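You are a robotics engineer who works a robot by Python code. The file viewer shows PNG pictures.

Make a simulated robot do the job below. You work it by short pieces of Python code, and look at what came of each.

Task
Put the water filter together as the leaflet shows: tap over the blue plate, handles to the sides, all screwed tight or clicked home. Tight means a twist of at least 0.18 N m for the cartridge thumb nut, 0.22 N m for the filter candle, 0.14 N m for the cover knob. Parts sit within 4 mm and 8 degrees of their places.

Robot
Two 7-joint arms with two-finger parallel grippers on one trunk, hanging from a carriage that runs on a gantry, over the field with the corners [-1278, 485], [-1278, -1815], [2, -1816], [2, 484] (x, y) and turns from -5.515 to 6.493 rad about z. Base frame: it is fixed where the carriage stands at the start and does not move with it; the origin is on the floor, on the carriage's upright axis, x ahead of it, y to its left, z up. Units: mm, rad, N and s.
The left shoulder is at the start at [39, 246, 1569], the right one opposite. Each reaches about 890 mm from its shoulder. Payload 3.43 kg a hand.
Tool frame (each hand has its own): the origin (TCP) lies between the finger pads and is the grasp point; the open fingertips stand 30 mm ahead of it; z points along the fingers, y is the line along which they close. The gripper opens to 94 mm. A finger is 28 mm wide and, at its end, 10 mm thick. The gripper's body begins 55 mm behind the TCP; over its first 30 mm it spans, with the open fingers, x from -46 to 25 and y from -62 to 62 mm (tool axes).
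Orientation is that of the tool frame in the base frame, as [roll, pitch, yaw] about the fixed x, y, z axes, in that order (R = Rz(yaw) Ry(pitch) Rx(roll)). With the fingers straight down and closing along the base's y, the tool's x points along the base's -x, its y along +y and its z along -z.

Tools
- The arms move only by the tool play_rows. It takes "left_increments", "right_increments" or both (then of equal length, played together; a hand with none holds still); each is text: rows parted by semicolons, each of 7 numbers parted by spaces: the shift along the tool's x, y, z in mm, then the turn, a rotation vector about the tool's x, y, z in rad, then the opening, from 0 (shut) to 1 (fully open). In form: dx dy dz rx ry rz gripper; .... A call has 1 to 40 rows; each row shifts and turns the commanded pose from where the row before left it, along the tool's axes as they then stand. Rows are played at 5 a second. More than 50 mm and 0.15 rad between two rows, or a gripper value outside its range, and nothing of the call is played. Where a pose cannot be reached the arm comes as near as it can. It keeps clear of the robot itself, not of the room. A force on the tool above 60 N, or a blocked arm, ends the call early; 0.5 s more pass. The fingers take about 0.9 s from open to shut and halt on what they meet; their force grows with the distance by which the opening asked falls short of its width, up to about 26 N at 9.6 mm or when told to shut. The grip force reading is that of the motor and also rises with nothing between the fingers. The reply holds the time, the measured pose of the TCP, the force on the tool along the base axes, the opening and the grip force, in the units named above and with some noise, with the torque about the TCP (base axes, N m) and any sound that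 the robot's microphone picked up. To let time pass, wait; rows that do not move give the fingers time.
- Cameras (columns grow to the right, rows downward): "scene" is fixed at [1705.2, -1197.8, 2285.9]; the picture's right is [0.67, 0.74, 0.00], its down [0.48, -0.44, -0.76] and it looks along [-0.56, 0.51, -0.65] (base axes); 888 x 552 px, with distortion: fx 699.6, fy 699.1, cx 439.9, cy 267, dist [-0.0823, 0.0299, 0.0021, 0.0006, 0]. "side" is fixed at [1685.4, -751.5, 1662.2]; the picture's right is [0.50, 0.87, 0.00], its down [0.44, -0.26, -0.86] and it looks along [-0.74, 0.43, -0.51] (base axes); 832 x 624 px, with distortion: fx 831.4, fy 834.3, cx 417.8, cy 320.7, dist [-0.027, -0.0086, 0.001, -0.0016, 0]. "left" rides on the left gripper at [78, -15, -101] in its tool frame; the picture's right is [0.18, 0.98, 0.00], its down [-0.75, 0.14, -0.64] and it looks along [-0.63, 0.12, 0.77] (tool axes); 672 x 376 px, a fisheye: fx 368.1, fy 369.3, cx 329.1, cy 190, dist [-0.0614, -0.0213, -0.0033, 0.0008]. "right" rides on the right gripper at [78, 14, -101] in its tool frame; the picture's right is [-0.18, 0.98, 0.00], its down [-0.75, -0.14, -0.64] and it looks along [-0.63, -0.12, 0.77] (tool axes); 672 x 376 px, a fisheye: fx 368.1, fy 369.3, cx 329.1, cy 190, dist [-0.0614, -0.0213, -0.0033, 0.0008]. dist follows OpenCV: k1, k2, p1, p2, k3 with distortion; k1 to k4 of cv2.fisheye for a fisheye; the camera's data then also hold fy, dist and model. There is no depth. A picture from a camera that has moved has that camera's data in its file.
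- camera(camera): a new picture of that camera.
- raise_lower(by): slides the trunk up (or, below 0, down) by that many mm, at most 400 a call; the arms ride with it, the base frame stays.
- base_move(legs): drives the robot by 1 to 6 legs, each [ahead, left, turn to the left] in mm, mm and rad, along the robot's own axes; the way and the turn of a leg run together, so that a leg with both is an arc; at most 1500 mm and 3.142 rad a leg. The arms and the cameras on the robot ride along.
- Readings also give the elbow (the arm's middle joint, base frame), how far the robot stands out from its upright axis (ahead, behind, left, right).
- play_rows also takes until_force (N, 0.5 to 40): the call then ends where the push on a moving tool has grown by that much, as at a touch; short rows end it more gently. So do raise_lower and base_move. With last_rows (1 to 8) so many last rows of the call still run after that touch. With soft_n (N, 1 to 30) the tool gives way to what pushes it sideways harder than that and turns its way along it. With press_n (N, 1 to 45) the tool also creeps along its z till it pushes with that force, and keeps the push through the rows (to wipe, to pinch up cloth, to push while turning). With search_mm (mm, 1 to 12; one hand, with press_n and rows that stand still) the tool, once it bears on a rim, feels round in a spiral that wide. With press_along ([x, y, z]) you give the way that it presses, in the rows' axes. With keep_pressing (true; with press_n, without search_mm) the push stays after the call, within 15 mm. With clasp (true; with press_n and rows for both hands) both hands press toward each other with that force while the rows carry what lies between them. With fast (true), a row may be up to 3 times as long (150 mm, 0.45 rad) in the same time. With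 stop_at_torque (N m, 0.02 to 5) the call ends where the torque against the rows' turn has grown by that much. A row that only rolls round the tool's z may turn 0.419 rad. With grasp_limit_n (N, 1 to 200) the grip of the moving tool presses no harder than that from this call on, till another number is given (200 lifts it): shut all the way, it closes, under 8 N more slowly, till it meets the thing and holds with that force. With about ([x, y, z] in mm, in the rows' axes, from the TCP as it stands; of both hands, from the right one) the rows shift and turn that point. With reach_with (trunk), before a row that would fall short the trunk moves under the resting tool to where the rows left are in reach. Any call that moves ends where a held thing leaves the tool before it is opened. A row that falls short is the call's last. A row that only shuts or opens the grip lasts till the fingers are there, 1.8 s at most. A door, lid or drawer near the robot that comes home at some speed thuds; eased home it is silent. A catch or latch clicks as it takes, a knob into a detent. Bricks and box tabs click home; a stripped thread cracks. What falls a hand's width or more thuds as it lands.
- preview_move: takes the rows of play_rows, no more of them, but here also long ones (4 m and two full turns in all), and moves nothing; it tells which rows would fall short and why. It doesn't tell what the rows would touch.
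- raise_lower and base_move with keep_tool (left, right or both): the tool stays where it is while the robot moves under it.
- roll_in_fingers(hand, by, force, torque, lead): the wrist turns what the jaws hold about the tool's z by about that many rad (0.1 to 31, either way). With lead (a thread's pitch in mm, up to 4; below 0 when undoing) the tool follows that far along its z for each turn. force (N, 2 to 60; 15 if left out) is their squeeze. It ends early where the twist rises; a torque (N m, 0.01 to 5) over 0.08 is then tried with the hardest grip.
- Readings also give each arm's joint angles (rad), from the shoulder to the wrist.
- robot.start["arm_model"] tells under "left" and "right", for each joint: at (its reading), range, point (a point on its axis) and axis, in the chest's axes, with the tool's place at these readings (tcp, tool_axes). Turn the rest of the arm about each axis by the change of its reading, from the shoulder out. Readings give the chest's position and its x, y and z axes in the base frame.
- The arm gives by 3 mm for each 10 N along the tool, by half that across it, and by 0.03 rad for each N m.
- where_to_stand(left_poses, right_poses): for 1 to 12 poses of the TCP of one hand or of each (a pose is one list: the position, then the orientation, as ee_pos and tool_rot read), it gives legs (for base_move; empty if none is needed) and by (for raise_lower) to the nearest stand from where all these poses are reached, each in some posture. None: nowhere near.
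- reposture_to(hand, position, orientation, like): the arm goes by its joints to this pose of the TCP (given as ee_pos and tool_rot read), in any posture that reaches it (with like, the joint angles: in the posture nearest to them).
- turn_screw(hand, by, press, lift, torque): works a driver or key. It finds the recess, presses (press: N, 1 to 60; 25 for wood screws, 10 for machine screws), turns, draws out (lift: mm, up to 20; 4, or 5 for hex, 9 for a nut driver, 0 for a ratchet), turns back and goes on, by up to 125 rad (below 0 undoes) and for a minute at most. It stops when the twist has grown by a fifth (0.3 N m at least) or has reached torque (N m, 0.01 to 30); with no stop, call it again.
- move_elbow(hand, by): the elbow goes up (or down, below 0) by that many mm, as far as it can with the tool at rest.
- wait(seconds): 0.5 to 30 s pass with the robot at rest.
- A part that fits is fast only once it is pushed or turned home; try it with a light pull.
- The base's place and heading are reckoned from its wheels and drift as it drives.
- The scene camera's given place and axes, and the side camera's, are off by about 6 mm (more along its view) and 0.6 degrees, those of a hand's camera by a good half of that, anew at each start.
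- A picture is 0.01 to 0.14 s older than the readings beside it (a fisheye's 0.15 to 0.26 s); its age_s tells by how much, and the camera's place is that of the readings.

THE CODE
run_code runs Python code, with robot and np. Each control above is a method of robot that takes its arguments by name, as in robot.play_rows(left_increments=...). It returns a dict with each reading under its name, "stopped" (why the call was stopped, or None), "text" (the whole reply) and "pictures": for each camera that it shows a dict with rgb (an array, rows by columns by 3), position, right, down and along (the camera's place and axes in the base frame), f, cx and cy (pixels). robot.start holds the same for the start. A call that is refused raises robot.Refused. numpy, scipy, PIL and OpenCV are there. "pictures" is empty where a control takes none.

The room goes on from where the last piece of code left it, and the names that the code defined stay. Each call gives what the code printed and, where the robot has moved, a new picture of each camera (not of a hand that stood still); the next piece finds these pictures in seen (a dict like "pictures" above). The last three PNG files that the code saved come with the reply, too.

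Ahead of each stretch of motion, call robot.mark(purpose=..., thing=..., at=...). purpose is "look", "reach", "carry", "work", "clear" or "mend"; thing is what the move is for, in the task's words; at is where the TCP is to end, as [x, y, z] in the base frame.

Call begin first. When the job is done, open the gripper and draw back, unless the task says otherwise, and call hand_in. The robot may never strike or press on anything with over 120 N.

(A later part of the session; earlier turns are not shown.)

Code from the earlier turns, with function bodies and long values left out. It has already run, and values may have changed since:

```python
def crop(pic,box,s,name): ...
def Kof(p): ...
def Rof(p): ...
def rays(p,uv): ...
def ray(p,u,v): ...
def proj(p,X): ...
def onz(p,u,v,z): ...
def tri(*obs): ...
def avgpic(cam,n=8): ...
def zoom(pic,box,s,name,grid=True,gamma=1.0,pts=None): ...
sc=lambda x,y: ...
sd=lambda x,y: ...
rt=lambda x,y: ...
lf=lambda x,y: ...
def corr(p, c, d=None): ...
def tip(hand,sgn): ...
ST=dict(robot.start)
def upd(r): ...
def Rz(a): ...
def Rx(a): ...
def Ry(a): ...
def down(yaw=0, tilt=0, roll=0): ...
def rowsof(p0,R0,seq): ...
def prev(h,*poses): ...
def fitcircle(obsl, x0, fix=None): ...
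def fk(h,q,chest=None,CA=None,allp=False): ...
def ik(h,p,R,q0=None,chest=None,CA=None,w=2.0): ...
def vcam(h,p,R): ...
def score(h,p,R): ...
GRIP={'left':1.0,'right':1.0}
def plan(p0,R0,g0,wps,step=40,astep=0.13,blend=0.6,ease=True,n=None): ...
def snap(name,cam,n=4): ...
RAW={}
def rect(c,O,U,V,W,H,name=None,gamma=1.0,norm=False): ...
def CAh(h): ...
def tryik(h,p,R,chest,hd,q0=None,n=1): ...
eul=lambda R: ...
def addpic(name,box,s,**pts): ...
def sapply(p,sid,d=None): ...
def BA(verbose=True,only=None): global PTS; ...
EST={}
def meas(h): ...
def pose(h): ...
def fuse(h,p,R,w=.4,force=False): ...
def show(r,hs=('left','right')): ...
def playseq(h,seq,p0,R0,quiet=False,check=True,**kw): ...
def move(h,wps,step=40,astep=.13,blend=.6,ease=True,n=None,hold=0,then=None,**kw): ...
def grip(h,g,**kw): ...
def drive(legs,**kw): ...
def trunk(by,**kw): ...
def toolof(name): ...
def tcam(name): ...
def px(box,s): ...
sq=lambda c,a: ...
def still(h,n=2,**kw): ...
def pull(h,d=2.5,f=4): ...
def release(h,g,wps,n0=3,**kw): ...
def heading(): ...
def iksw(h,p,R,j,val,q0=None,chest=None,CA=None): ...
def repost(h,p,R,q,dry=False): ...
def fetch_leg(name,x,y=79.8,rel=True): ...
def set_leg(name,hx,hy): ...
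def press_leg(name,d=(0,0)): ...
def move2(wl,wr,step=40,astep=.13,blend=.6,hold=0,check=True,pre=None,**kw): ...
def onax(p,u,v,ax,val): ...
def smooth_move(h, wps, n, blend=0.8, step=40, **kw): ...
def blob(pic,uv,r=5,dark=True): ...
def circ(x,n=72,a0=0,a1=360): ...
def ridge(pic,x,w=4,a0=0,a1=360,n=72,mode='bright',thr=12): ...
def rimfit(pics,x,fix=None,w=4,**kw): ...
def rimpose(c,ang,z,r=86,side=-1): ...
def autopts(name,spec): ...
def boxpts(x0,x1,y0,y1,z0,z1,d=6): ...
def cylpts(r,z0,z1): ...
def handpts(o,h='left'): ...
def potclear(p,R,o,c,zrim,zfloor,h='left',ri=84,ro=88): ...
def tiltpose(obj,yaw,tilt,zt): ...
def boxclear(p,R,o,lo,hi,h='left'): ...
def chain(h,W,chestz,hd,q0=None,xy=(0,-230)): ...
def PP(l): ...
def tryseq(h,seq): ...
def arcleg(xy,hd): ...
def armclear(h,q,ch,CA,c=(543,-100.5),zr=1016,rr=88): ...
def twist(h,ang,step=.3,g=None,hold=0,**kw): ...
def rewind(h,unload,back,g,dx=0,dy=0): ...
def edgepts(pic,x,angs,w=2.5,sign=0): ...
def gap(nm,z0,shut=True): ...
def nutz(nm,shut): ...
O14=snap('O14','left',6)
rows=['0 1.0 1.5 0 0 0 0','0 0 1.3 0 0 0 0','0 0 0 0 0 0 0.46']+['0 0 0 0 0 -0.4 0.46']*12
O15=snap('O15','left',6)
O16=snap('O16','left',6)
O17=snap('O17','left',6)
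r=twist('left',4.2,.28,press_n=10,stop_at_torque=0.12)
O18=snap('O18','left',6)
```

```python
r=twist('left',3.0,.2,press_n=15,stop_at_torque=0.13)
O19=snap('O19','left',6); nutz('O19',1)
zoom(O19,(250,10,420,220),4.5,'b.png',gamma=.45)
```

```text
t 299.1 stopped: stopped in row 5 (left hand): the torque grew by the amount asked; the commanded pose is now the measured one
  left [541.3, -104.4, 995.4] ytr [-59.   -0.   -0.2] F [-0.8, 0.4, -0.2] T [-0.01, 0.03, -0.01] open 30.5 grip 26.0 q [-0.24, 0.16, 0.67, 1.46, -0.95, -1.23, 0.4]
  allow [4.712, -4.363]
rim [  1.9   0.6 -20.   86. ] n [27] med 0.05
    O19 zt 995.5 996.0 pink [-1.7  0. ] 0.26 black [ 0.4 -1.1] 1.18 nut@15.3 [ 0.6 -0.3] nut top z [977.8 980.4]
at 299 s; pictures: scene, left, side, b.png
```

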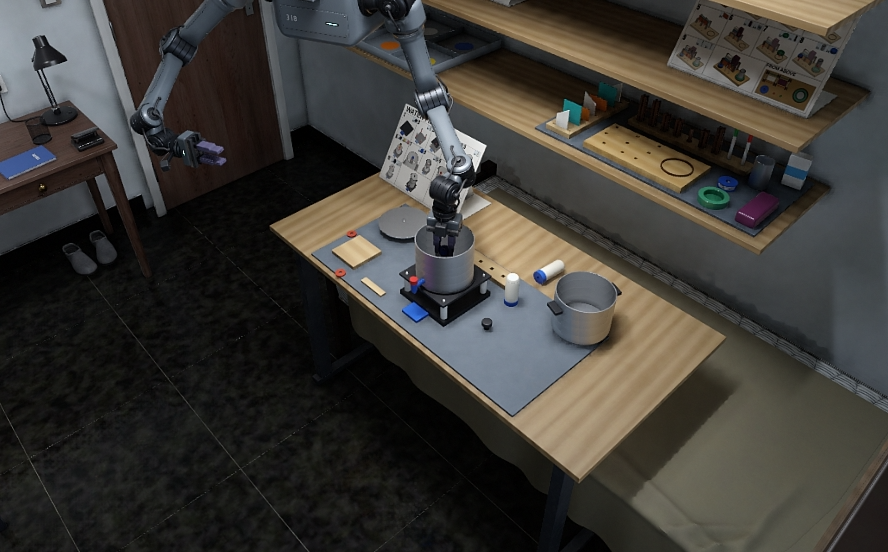

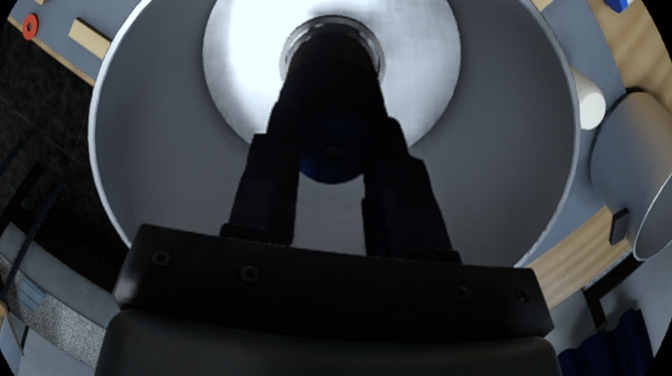

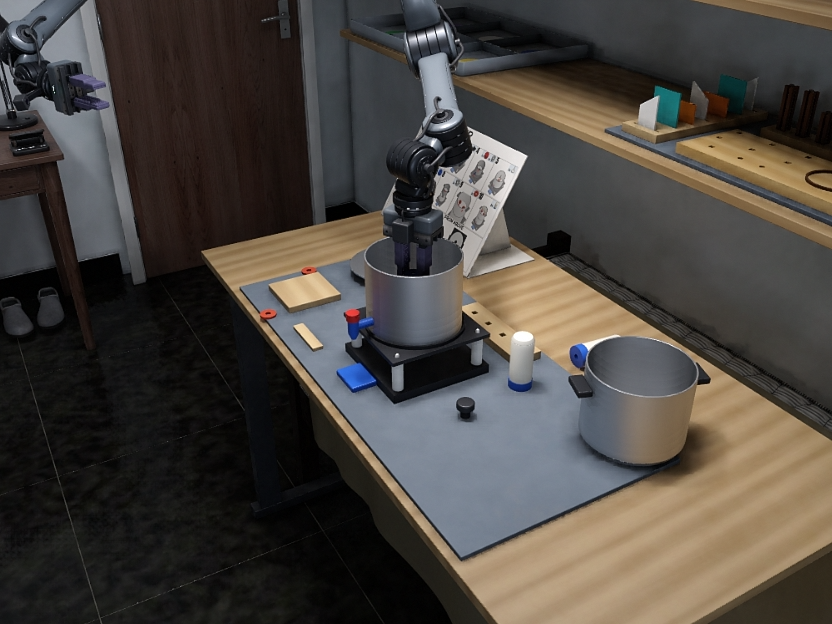

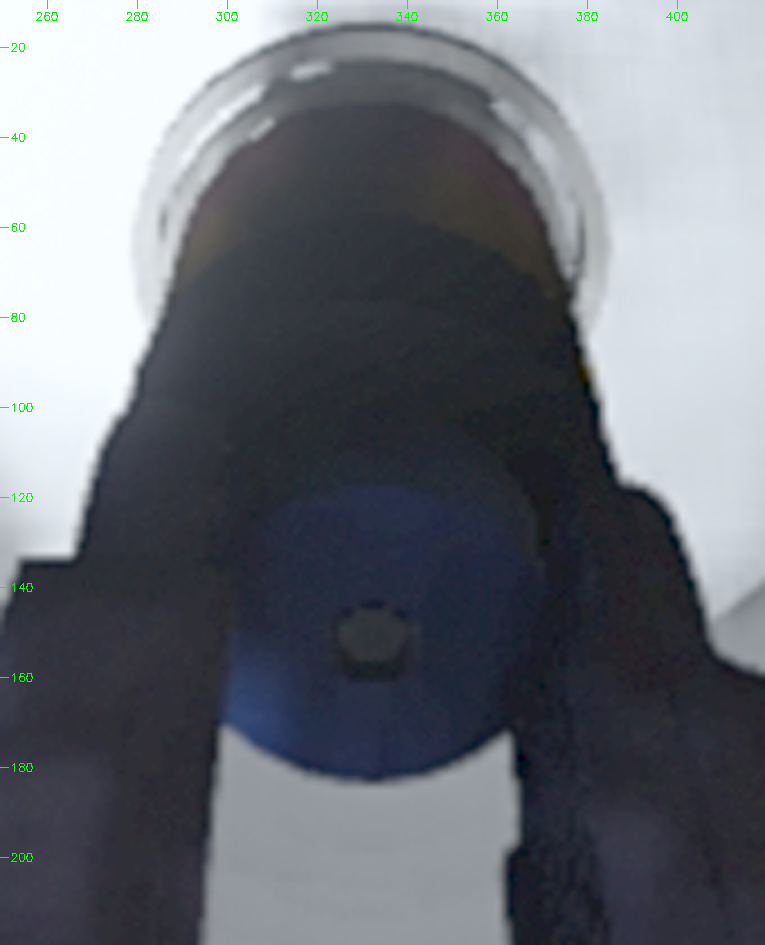

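```python
def tighten(h,ang,press,limit,step=.05,pre=3,**kw):
    n=int(np.ceil(ang/step-1e-6)); g=GRIP[h]
    rows=['0 0 0 0 0 0 %.3f'%g]*pre+['0 0 0 0 0 %.4f %.3f'%(ang/n,g)]*n
    if press: kw['press_n']=press
    r=upd(robot.play_rows(**{h+'_increments':'; '.join(rows)},stop_at_torque=limit,**kw)); EST.pop(h,None); show(r,(h,))
    return r
r=tighten('left',0.5,18,0.30)
c=robot.camera(camera='left'); print([k for k in c.keys()]); print(c['text'][:600])
```

```text
t 304.0 stopped: None
  left [542.6, -103.6, 992.3] ytr [-87.   -0.1   0. ] F [-3.2, 2.3, 18.4] T [0.03, 0.13, 0.16] open 30.4 grip 26.1 q [-0.28, 0.3, 0.52, 1.42, -1.04, -1.11, 0.17]
['stopped', 'text', 'taken', 'pictures']
taken
at 304 s; pictures: scene, left, side
```

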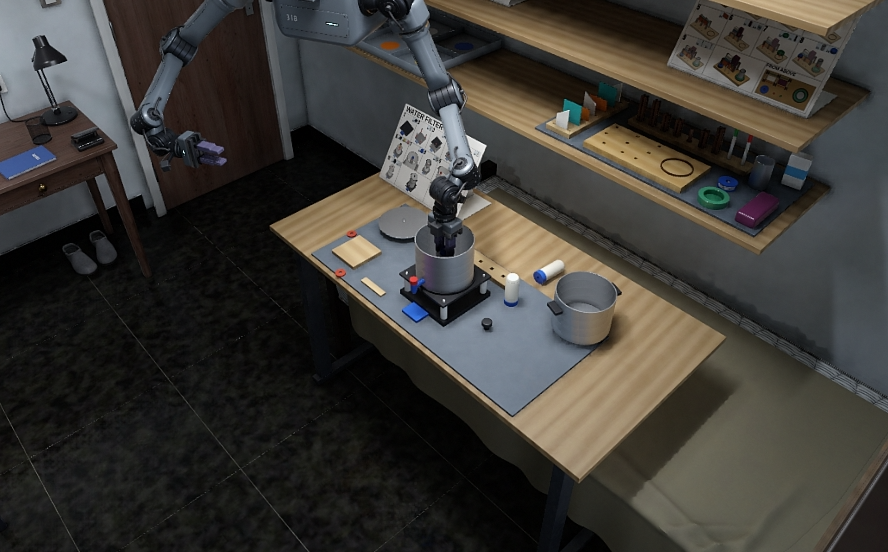

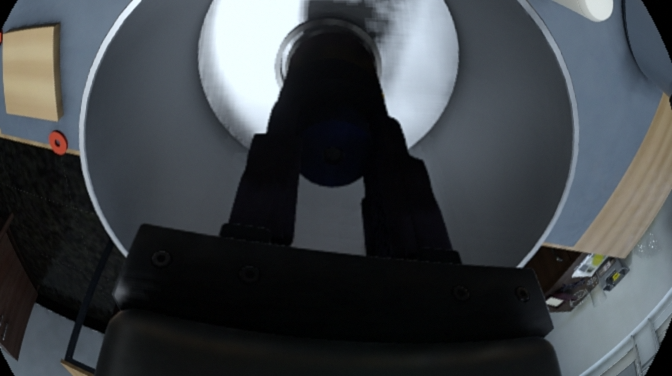

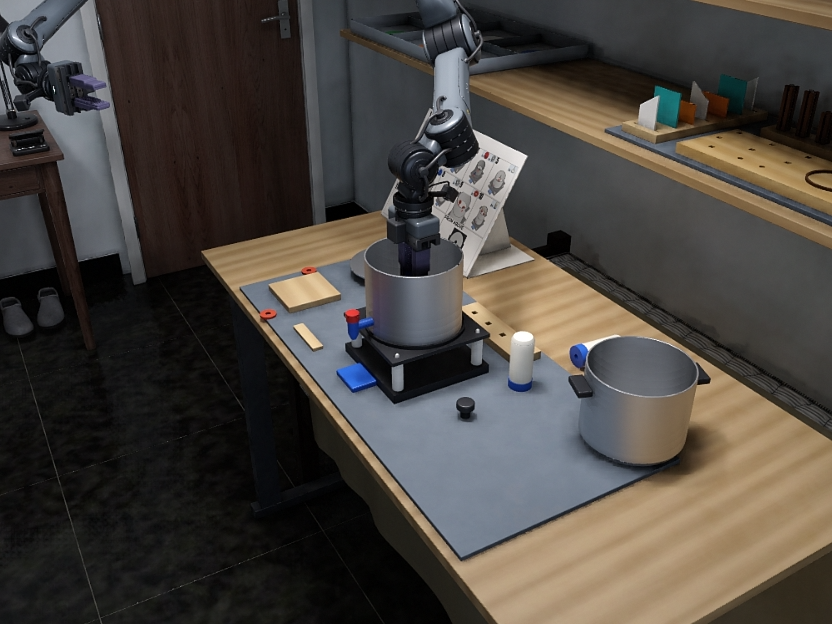

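```python
rows=['0 0 -6.5 0 0 0 0','0 0 0 0 0 0 0.46','0 0 -10 0 0 -0.15 0.46','0 0 -10 0 0 -0.15 0.46','0 0 0 0 0 -0.4 0.19','0 0 0 0 0 -0.4 0.19','0 0 0 0 0 -0.4 0.19']
r=upd(robot.play_rows(left_increments='; '.join(rows))); GRIP['left']=.19; EST.pop('left',None); show(r,('left',))
O20=snap('O20','left',6); T=tcam('O20'); zt=toolof('O20')[0][2]; print(toolof('O20')[0])
x=rimfit([T],[0,0,zt-1016,86],fix={3:86},w=7,mode='bright')
zoom(O20,(250,10,420,180),5,'a.png',gamma=.45,pts=np.r_[proj(T,circ([0,0,1016+x[2]-979,16.2],30)),proj(T,circ([0,0,1016+x[2]-962.5,26.2],40))])
```

```text
t 306.4 stopped: None
  left [539.9, -104.1, 1014.2] ytr [-1.7 -0.1 -0.3] F [-0.5, -0.3, 0.1] T [-0.02, 0.04, 0.0] open 17.6 grip 0.0 q [-0.17, -0.04, 0.84, 1.58, -0.65, -1.4, 0.93]
[ 541.6 -103.1 1013.3]
rim [-0.   0.8 -1.1 86. ] n [24] med 0.21
at 306 s; pictures: scene, left, side, a.png
```

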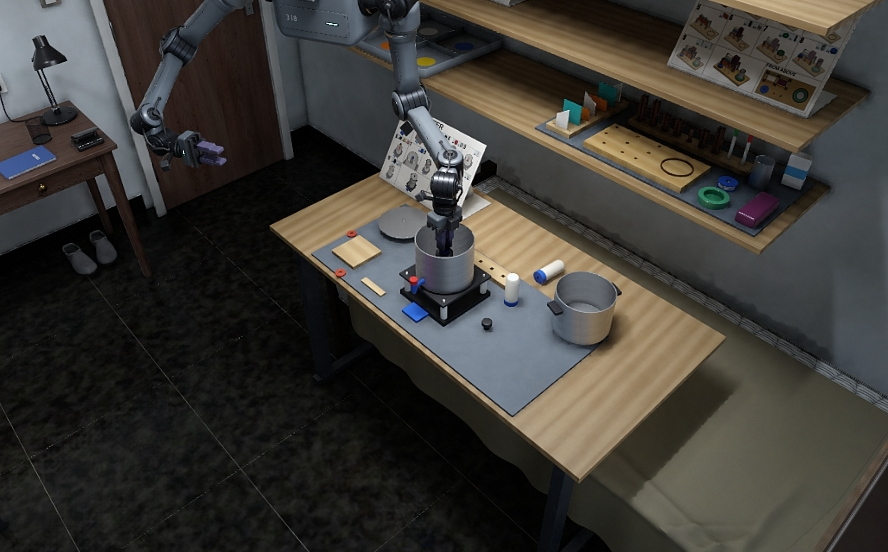

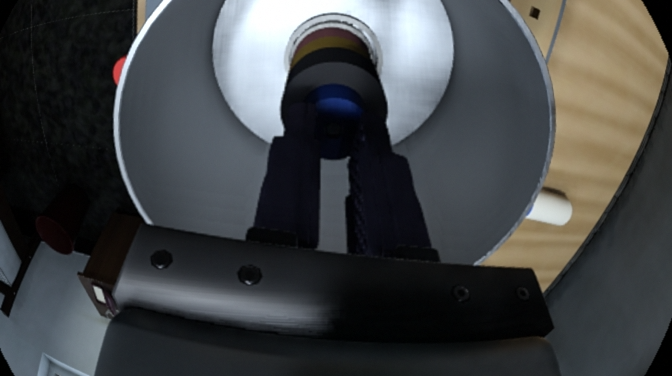

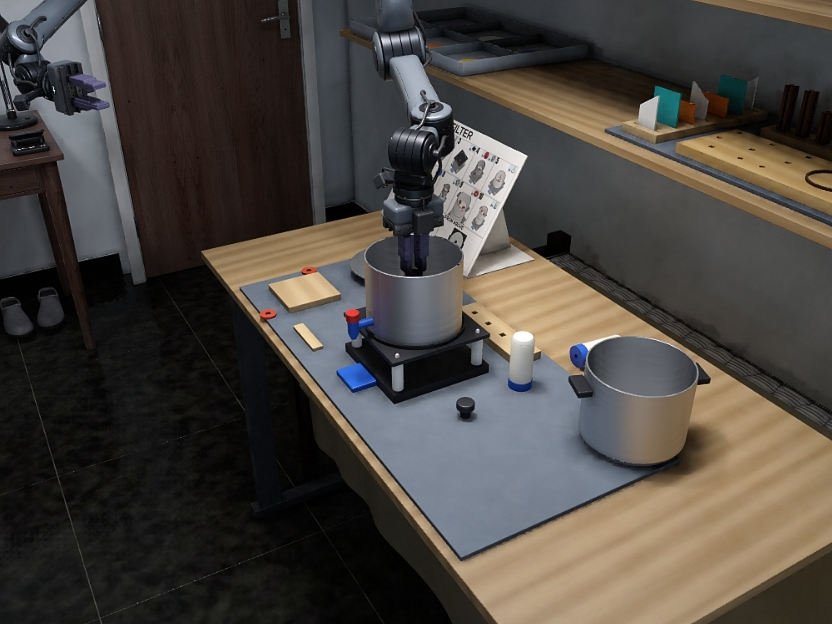

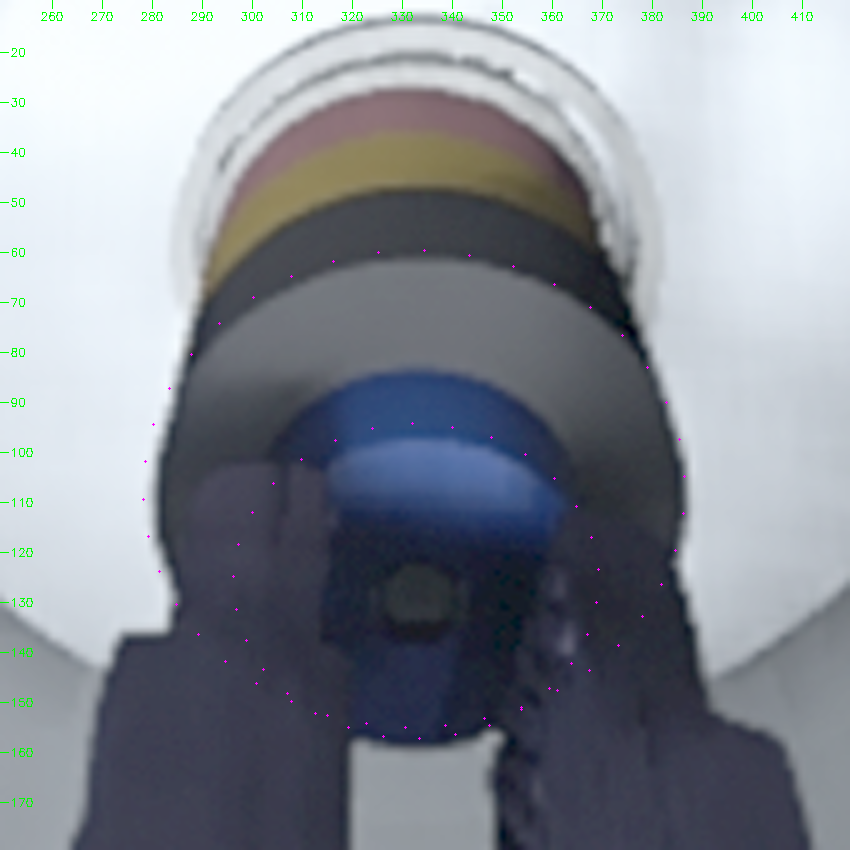

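```python
rows=['-1.0 0.5 2.5 0 0 0 0.19','0 0 2.5 0 0 0 0.19']
r=upd(robot.play_rows(left_increments='; '.join(rows)))
r=still('left',5,press_n=40)
r=tighten('left',0.5,40,0.34,pre=0)
```

```text
t 308.5 stopped: None
  left [544.5, -105.0, 1007.9] ytr [-1.9 -0.5 -0. ] F [-10.3, 1.3, 40.4] T [0.14, 0.42, 0.02] open 17.7 grip 0.0 q [-0.17, -0.03, 0.82, 1.55, -0.64, -1.39, 0.93]
  > left_mean force: [-8.51, 1.24, 32.22]
  > right_mean force: [-0.22, 0.04, 0.11]
t 310.9 stopped: stopped in row 5 (left hand): the torque grew by the amount asked; the commanded pose is now the measured one
  left [544.2, -105.2, 1007.7] ytr [-12.1  -0.3   0. ] F [-1.3, -0.9, 3.8] T [-0.07, 0.08, 0.01] open 18.0 grip 0.7 q [-0.18, -0.0, 0.82, 1.55, -0.72, -1.38, 0.85]
at 311 s; pictures: scene, left, side
```

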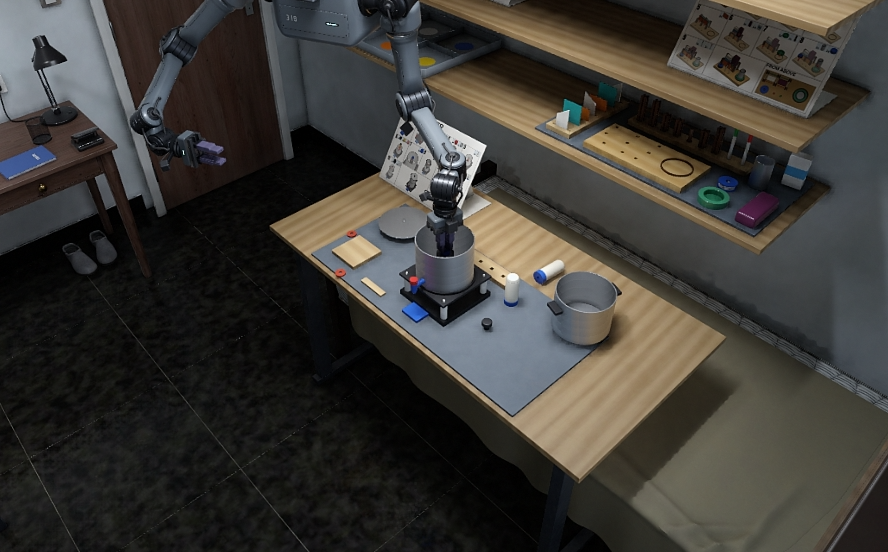

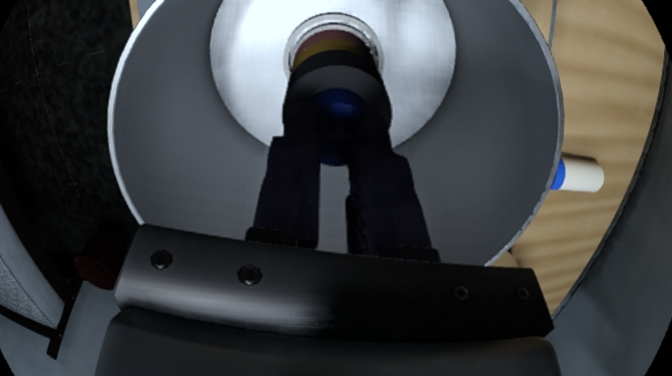

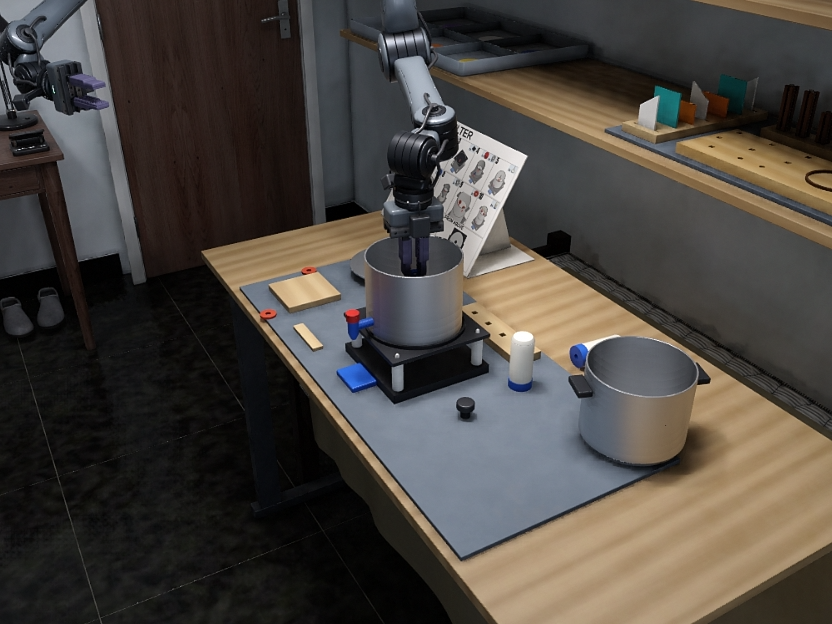

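```python
robot.mark(purpose='reach',thing='upper tank',at=[826,90,893])
p,Rn=pose('left')
r=move('left',[(np.array([544,-105,1085]),Rn),(np.array([800,75,1100]),down(-5),.42)])
P1=snap('P1','left',6); P1s=snap('P1s','side',4); P1c=snap('P1c','scene',4)
zoom(P1,(130,0,530,240),3,'a.png',gamma=.7)
zoom(P1s,(330,220,500,410),5,'b.png',gamma=.7)
zoom(corr(RAW['M0s'],'side'),(330,220,500,410),5,'c.png',gamma=.7)
```

```text
t 314.3 stopped: None
  left [799.6, 74.7, 1099.3] ytr [-5.4  0.2 -0.1] F [-0.1, 0.8, 0.7] T [0.01, 0.0, -0.01] open 39.9 grip 0.1 q [0.09, 0.64, 1.24, 0.8, -0.66, -1.4, 0.4]
at 314 s; pictures: scene, left, side, a.png, b.png, c.png
```

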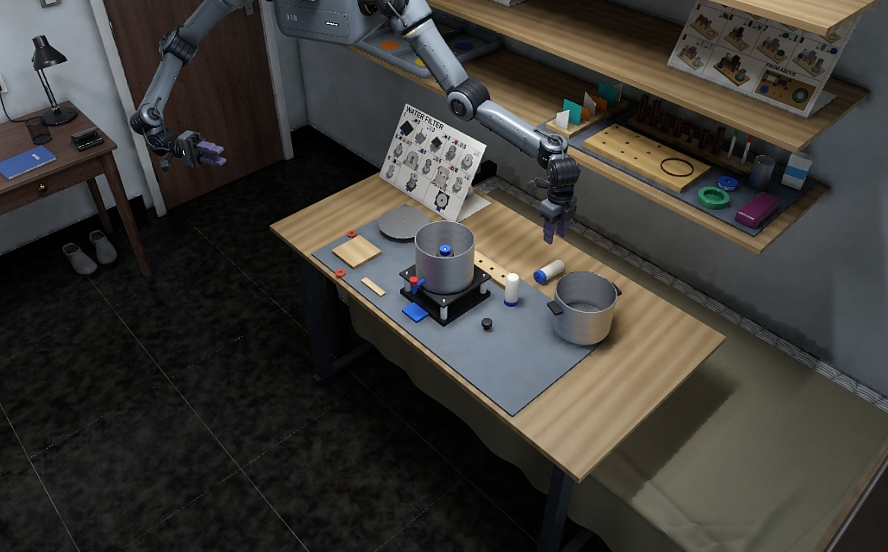

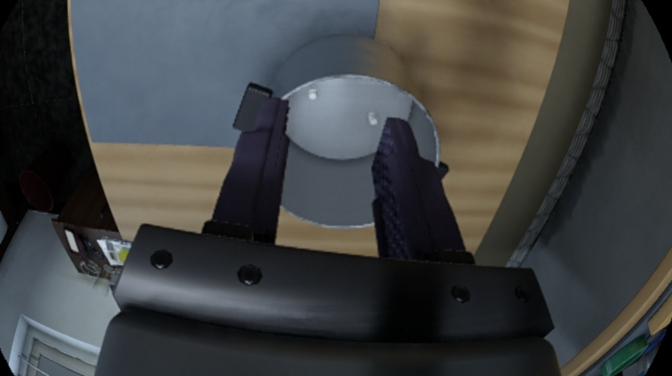

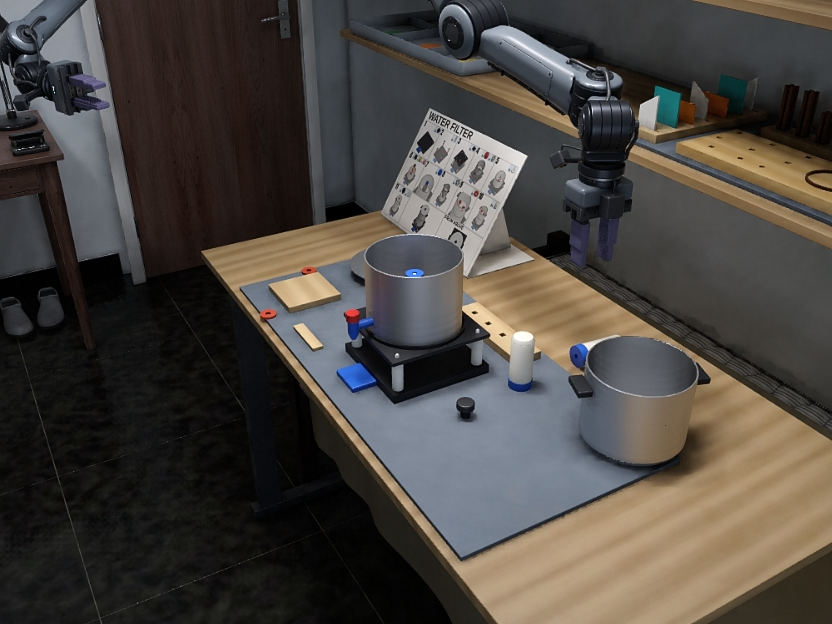

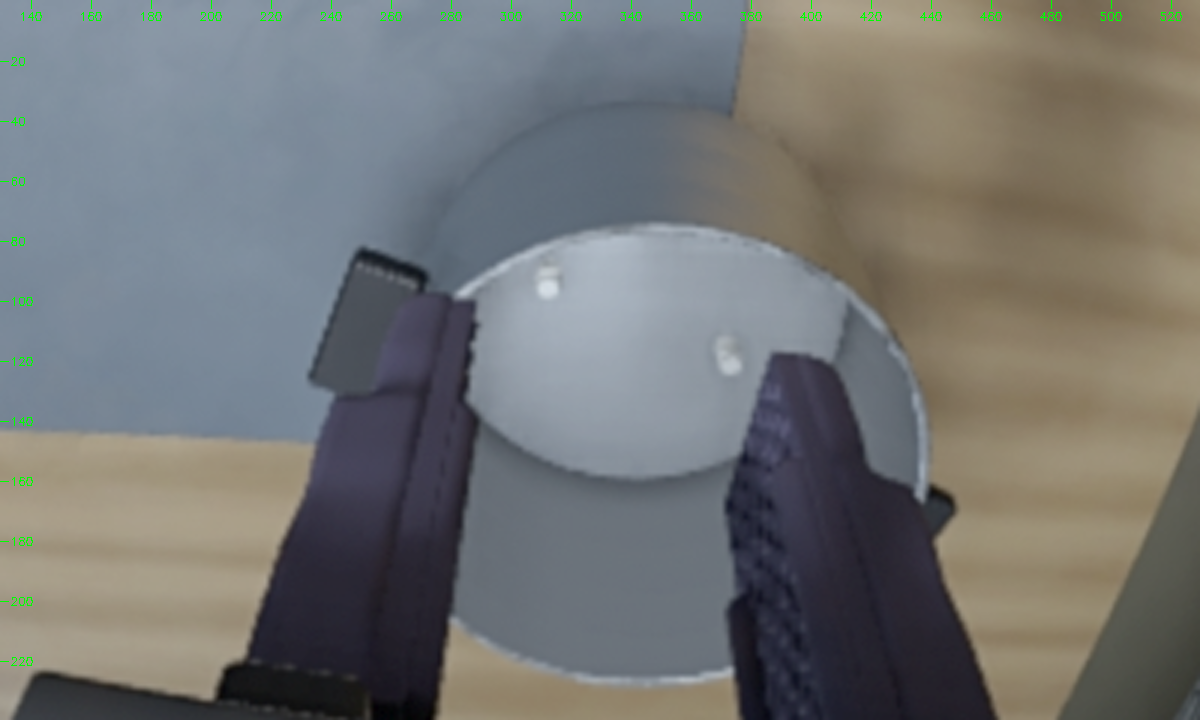

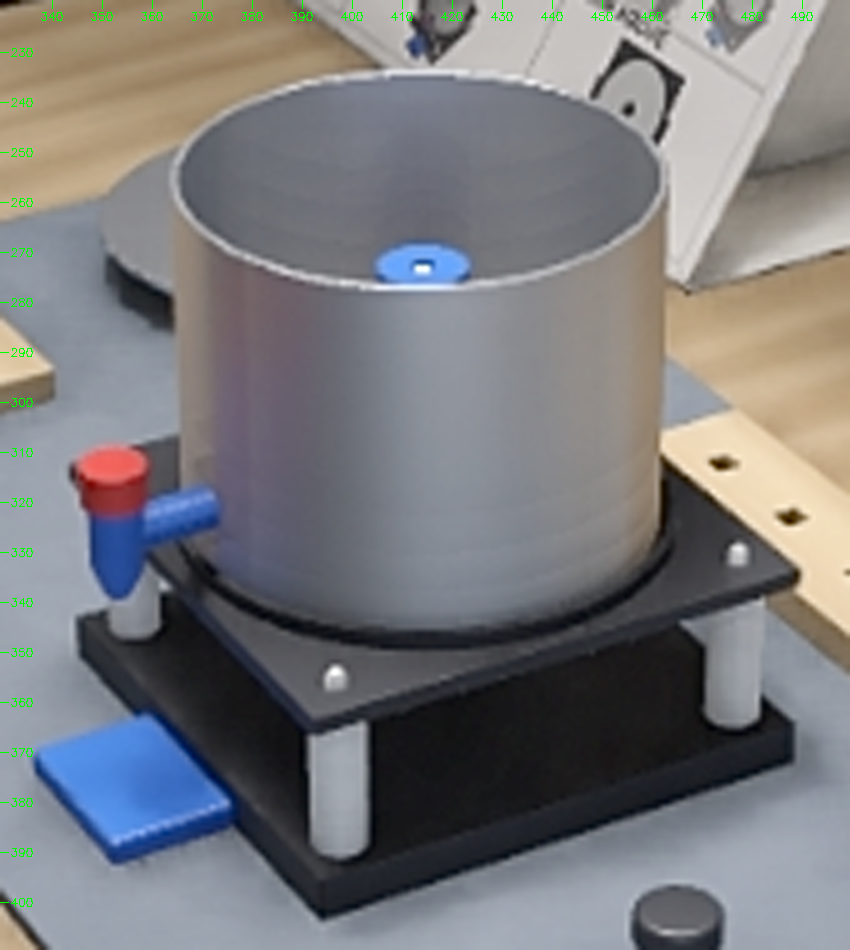

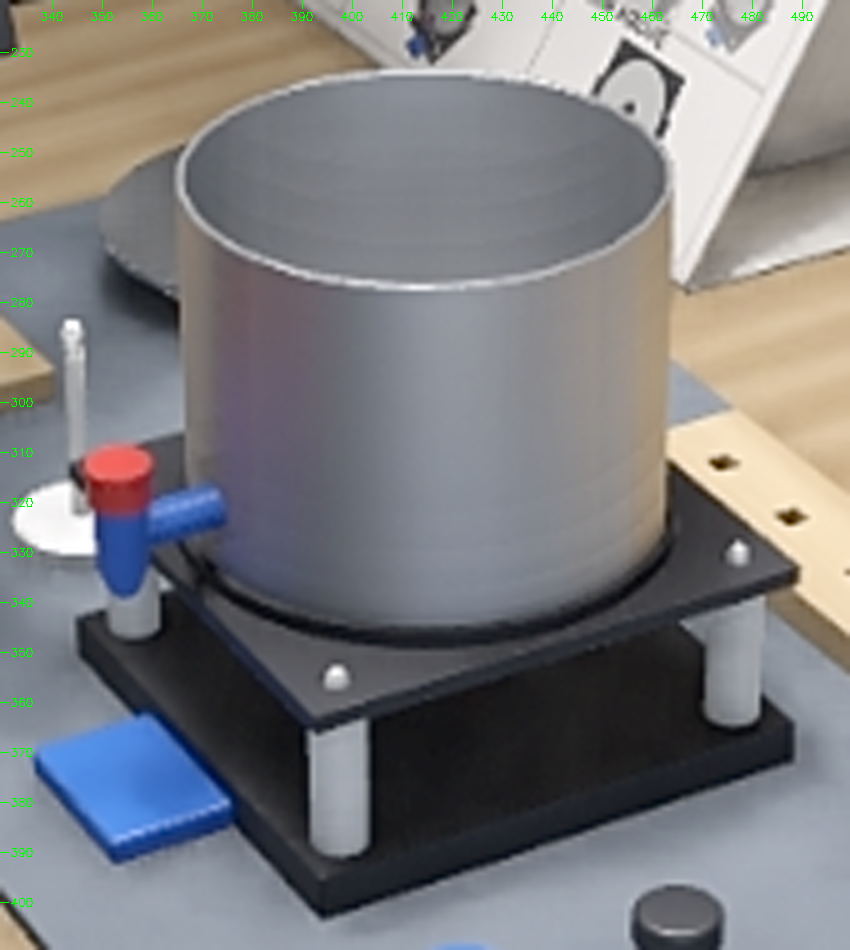

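```python
P=px((130,0,530,240),3)
x=rimfit([P1],[911,104.5,928.5,86],fix={3:86},w=6,mode='bright')
xs=rimfit([P1s,P1c],[911,104.5,928.5,86],fix={3:86},w=5,mode='bright')
fl=PP([(470,405),(520,445),(580,470),(640,479),(700,472),(738,460),(838,350),(848,305)])
print(fitcircle([(P1,fl)],[911,104,800,84.5],fix={3:84.5}), fitcircle([(P1,fl)],[911,104,800,84.5],fix={0:x[0],1:x[1]}))
for z in (797,800,812,815):
    a=onz(P1,*P(547,275 if z<805 else 289),z); b=onz(P1,*P(727,346 if z<805 else 364),z); d=b-a
    print(z,a,b,(a+b)/2,np.linalg.norm(d),np.degrees(np.arctan2(d[1],d[0])))
for z in (905,910,915):
    a=onz(P1,*P(358,262),z); b=onz(P1,*P(308,380),z); c=onz(P1,*P(955,510),z); d=b-a
    print(z,a,b,c,np.degrees(np.arctan2(d[1],d[0]))+90)
zoom(P1,(290,75,400,140),10,'a.png',gamma=1.2)
zoom(P1s,(555,320,725,480),5,'b.png',gamma=.7,pts=proj(P1s,circ(x,60)))
```

```text
rim [914.1 101.6 928.4  86. ] n [24] med 0.27
rim [916.4  99.1 930.8  86.8] n [59, 40] med 0.37
(array([913.3, 102.3, 805.3,  84.5]), np.float64(0.6600543910722664)) (array([914.1, 101.6, 802.5,  85.6]), np.float64(0.7784987193092401))
797 [905.6  63.  797. ] [931.1 140.4 797. ] [918.4 101.7 797. ] 81.55682110824577 71.72779602280784
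800 [904.2  63.  800. ] [929.6 139.9 800. ] [916.9 101.4 800. ] 80.95784262149472 71.72779602280777
812 [904.8  63.5 812. ] [931.6 139.  812. ] [918.2 101.3 812. ] 80.07833777887329 70.41402115410055
815 [903.4  63.6 815. ] [930.  138.4 815. ] [916.7 101.  815. ] 79.46779775785285 70.4140211541005
905 [855.    6.9 905. ] [897.5 -10.5 905. ] [928.9 212.7 905. ] 67.74817134109597
910 [852.7   7.9 910. ] [894.5  -9.2 910. ] [925.4 210.3 910. ] 67.74817134109604
915 [850.4   8.9 915. ] [891.5  -7.9 915. ] [921.9 207.9 915. ] 67.74817134109605
at 314 s; pictures: a.png, b.png
```

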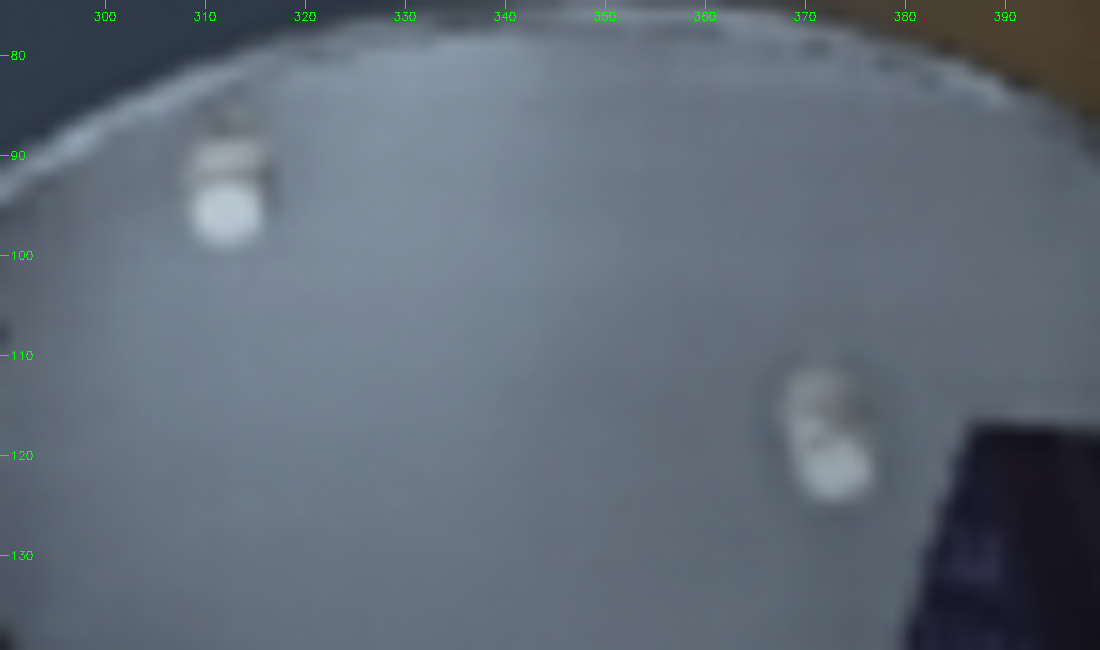

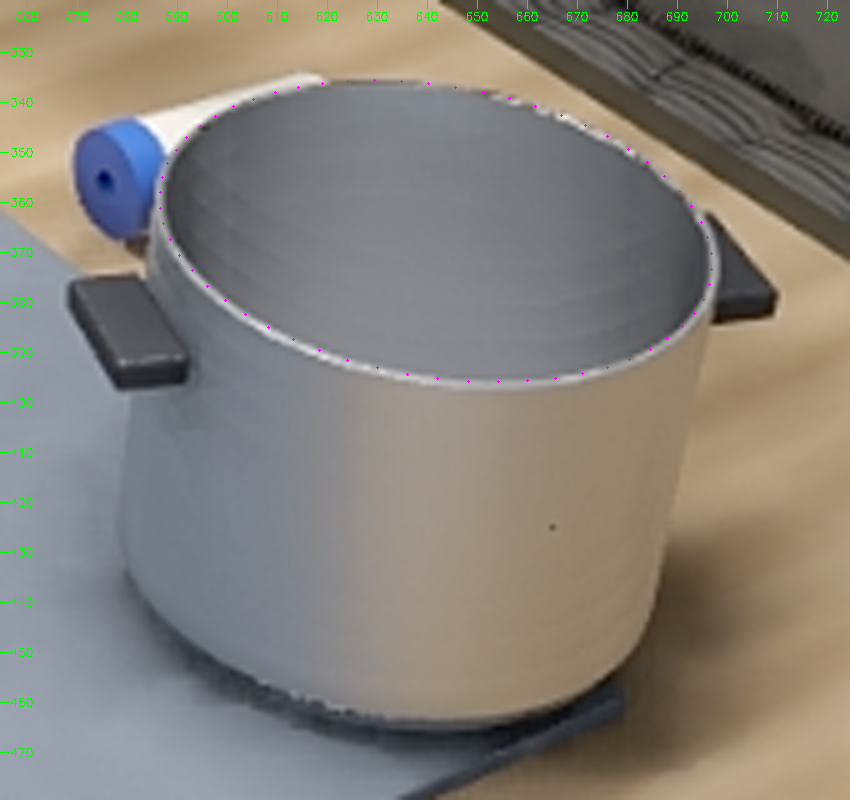

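```python
UT=np.array([914.1,101.6]); LT=np.array([541.5,-102])
q0=ST['left_joint angles']; xy=ST['chest position'][:2]; hd=np.degrees(ST['robot x, y, heading'][2])
def rp(c,phi,z,side): return rimpose(c,phi,z,86,side)
for phi,dphi,side in [(185,109.6,-1),(170,109.6,-1),(200,-70.4,1),(200,-70.4,-1)]:
    print(phi,dphi,side)
    chain('left',[rp(UT,phi,960,side),rp(UT,phi,893,side)],1420,hd,q0,xy)
    W=[rp(UT,phi,1100,side)]+[rp(UT+(LT-UT)*t,phi+dphi*t,1160,side) for t in (0.05,.33,.66,1)]+[rp(LT,phi+dphi,1115,side)]
    chain('left',W,1627,hd,q0,xy)
```

```text
185 109.6 -1
    [828.4  94.1 960. ] [0.11, 0.86, 1.22, 0.62, -1.02, -1.38, -0.66] 0.0 [ 504.5   88.2 1222.6]
    [828.4  94.1 893. ] [0.15, 0.83, 1.12, 0.46, -0.6, -1.23, -1.03] 0.0 [ 503.6   75.2 1216.3]
    [ 828.4   94.1 1100. ] [0.15, 0.85, 1.1, 0.44, -0.63, -1.21, -1.0] 0.0 [ 506.2   76.5 1427.3]
    [ 810.9   75.8 1160. ] [0.15, 0.69, 1.31, 0.85, -0.93, -1.54, -0.68] 0.0 [ 476.1   63.6 1388.9]
    [ 726.4  -22.2 1160. ] [0.19, 0.25, 1.21, 1.45, -0.48, -1.77, -0.45] 0.0 [ 372.7  -15.2 1314.2]
    [ 649.3 -116.7 1160. ] [0.08, 0.08, 0.87, 1.7, -0.05, -1.81, 0.1] 0.0 [ 305.3  -17.5 1293.7]
    [ 577.3 -180.2 1160. ] [-0.04, 0.04, 0.56, 1.84, 0.22, -1.83, 0.8] 0.0 [ 273.8    5.5 1288.4]
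    [ 577.3 -180.2 1115. ] [-0.04, 0.02, 0.56, 1.73, 0.29, -1.71, 0.74] 0.0 [ 267.4    2.3 1287.9]
170 109.6 -1
    [829.4 116.5 960. ] [0.07, 0.9, 1.23, 0.56, -1.02, -1.33, -0.95] 0.0 [ 508.2  100.3 1233.4]
    [829.4 116.5 893. ] [0.13, 0.85, 1.17, 0.43, -0.53, -1.23, -1.4] 0.0 [ 504.7   81.3 1220. ]
    [ 829.4  116.5 1100. ] [0.13, 0.86, 1.15, 0.41, -0.56, -1.21, -1.37] 0.0 [ 507.4   82.8 1431.3]
    [ 809.7   98.2 1160. ] [0.12, 0.7, 1.35, 0.84, -0.9, -1.54, -1.01] 0.0 [ 474.5   72.4 1389.6]
    [ 714.    -3.5 1160. ] [0.17, 0.22, 1.24, 1.51, -0.43, -1.79, -0.8] 0.0 [ 359.5  -11.6 1308.7]
    [ 628.3 -108.9 1160. ] [0.03, 0.04, 0.86, 1.78, 0.01, -1.82, -0.21] 0.0 [ 285.4   -7.7 1290. ]
    [ 555.8 -186.8 1160. ] [-0.08, 0.03, 0.5, 1.88, 0.26, -1.84, 0.56] 0.0 [ 264.2   15.7 1287.8]
    [ 555.8 -186.8 1115. ] [-0.08, 0.01, 0.49, 1.77, 0.34, -1.71, 0.49] 0.0 [ 257.3   11.8 1287.3]
200 -70.4 1
    [833.3  72.2 960. ] [0.32, 0.66, 1.09, 0.84, 0.57, -1.56, 1.3] 0.0 [ 487.1   14.2 1186. ]
    [833.3  72.2 893. ] [0.38, 0.71, 1.17, 0.54, 0.42, -1.3, 1.39] 0.0 [ 502.3   12.5 1203. ]
    [ 833.3   72.2 1100. ] [0.35, 0.7, 1.17, 0.57, 0.34, -1.32, 1.48] 0.0 [ 497.6   16.3 1404.7]
    [ 813.   67. 1160.] [0.27, 0.59, 1.08, 0.95, 0.64, -1.59, 1.2] 0.0 [ 467.7   12.9 1374. ]
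    [ 705.3   39.3 1160. ] [0.04, 0.24, 1.1, 1.54, 0.36, -1.79, 1.19] 0.0 [ 349.6   25.9 1305.5]
    [ 591.2    5.5 1160. ] [-0.12, -0.05, 1.02, 1.94, 0.3, -1.84, 0.94] 0.0 [ 237.8   32.  1287.9]
    [ 486.7  -35.7 1160. ] [-0.45, -0.1, 0.59, 2.18, 0.74, -1.82, 0.54] 0.0 [ 174.9  109.6 1310.1]
    [ 486.7  -35.7 1115. ] [-0.39, -0.12, 0.57, 2.04, 0.96, -1.7, 0.31] 0.0 [ 175.3   89.  1303.9]
200 -70.4 -1
    [833.3  72.2 960. ] [0.16, 0.85, 1.16, 0.62, -0.99, -1.39, -0.39] 0.0 [ 507.4   76.8 1222. ]
    [833.3  72.2 893. ] [0.2, 0.82, 1.07, 0.46, -0.56, -1.24, -0.77] 0.0 [ 506.7   63.3 1216.6]
    [ 833.3   72.2 1100. ] [0.2, 0.83, 1.06, 0.45, -0.58, -1.23, -0.75] 0.0 [ 508.    64.  1425.6]
    [ 813.   67. 1160.] [0.16, 0.7, 1.28, 0.83, -0.94, -1.53, -0.55] 0.0 [ 478.9   61.4 1391.2]
    [ 705.3   39.3 1160. ] [0.18, 0.22, 1.41, 1.51, -0.65, -1.81, -1.25] 0.0 [ 361.3  -10.  1309.3]
    [ 591.2    5.5 1160. ] [0.05, -0.13, 1.28, 1.94, -0.31, -1.84, -1.87] 0.0 [ 238.2  -23.7 1288. ]
    [ 486.7  -35.7 1160. ] [-0.39, -0.2, 0.7, 2.19, 0.5, -1.8, -2.5] 0.0 [ 154.6   82.4 1307.1]
    [ 486.7  -35.7 1115. ] [-0.35, -0.24, 0.72, 2.07, 0.56, -1.67, -2.61] 0.0 [ 147.6   62.3 1304.8]
at 314 s; pictures: none, as the robot has not moved
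```

```python
pg,Rg=rp(UT,185,1097,-1)
r=move('left',[(pg,Rg)],astep=.14)
trunk(-125)
P2=snap('P2','left',5); T=tcam('P2'); tp,Rt=toolof('P2'); print(tp)
x=rimfit([P2],[914,101.6,928.5,86],fix={3:86},w=6,mode='bright')
print('in tool',Rt.T@(x[:3]-tp))
zoom(P2,(130,0,600,260),2.5,'a.png',gamma=.7,pts=proj(P2,circ(x,90)))
```

```text
t 317.2 stopped: None
  left [826.9, 93.4, 1096.6] ytr [-85.   -0.2   0.1] F [1.0, 0.8, -0.2] T [0.0, 0.01, 0.01] open 39.9 grip 0.1 q [0.17, 0.95, 0.92, 0.26, -0.77, -1.04, -0.82]
t 319.2 stopped: None
  left [826.6, 93.7, 973.7] ytr [-84.9  -0.2   0.2] F [-0.2, 0.1, -0.1] T [0.02, 0.02, 0.01] open 39.9 grip 0.1 q [0.17, 0.96, 0.92, 0.26, -0.78, -1.04, -0.81]
  right [-9.8, -504.7, 1101.7] ytr [114.1  -0.1 -89.7] F [0.0, 0.9, -0.1] T [-0.01, 0.02, 0.01] open 27.8 grip 0.0 q [0.32, 0.83, -0.7, 1.38, -1.05, 0.94, -1.49]
[-1.2, -61.3, 1500.4]
[828.1  93.8 972.2]
rim [914.5 100.5 928.4  86. ] n [43] med 0.24
in tool [-1.1 86.4 44.2]
at 319 s; pictures: scene, right, left, side, a.png
```

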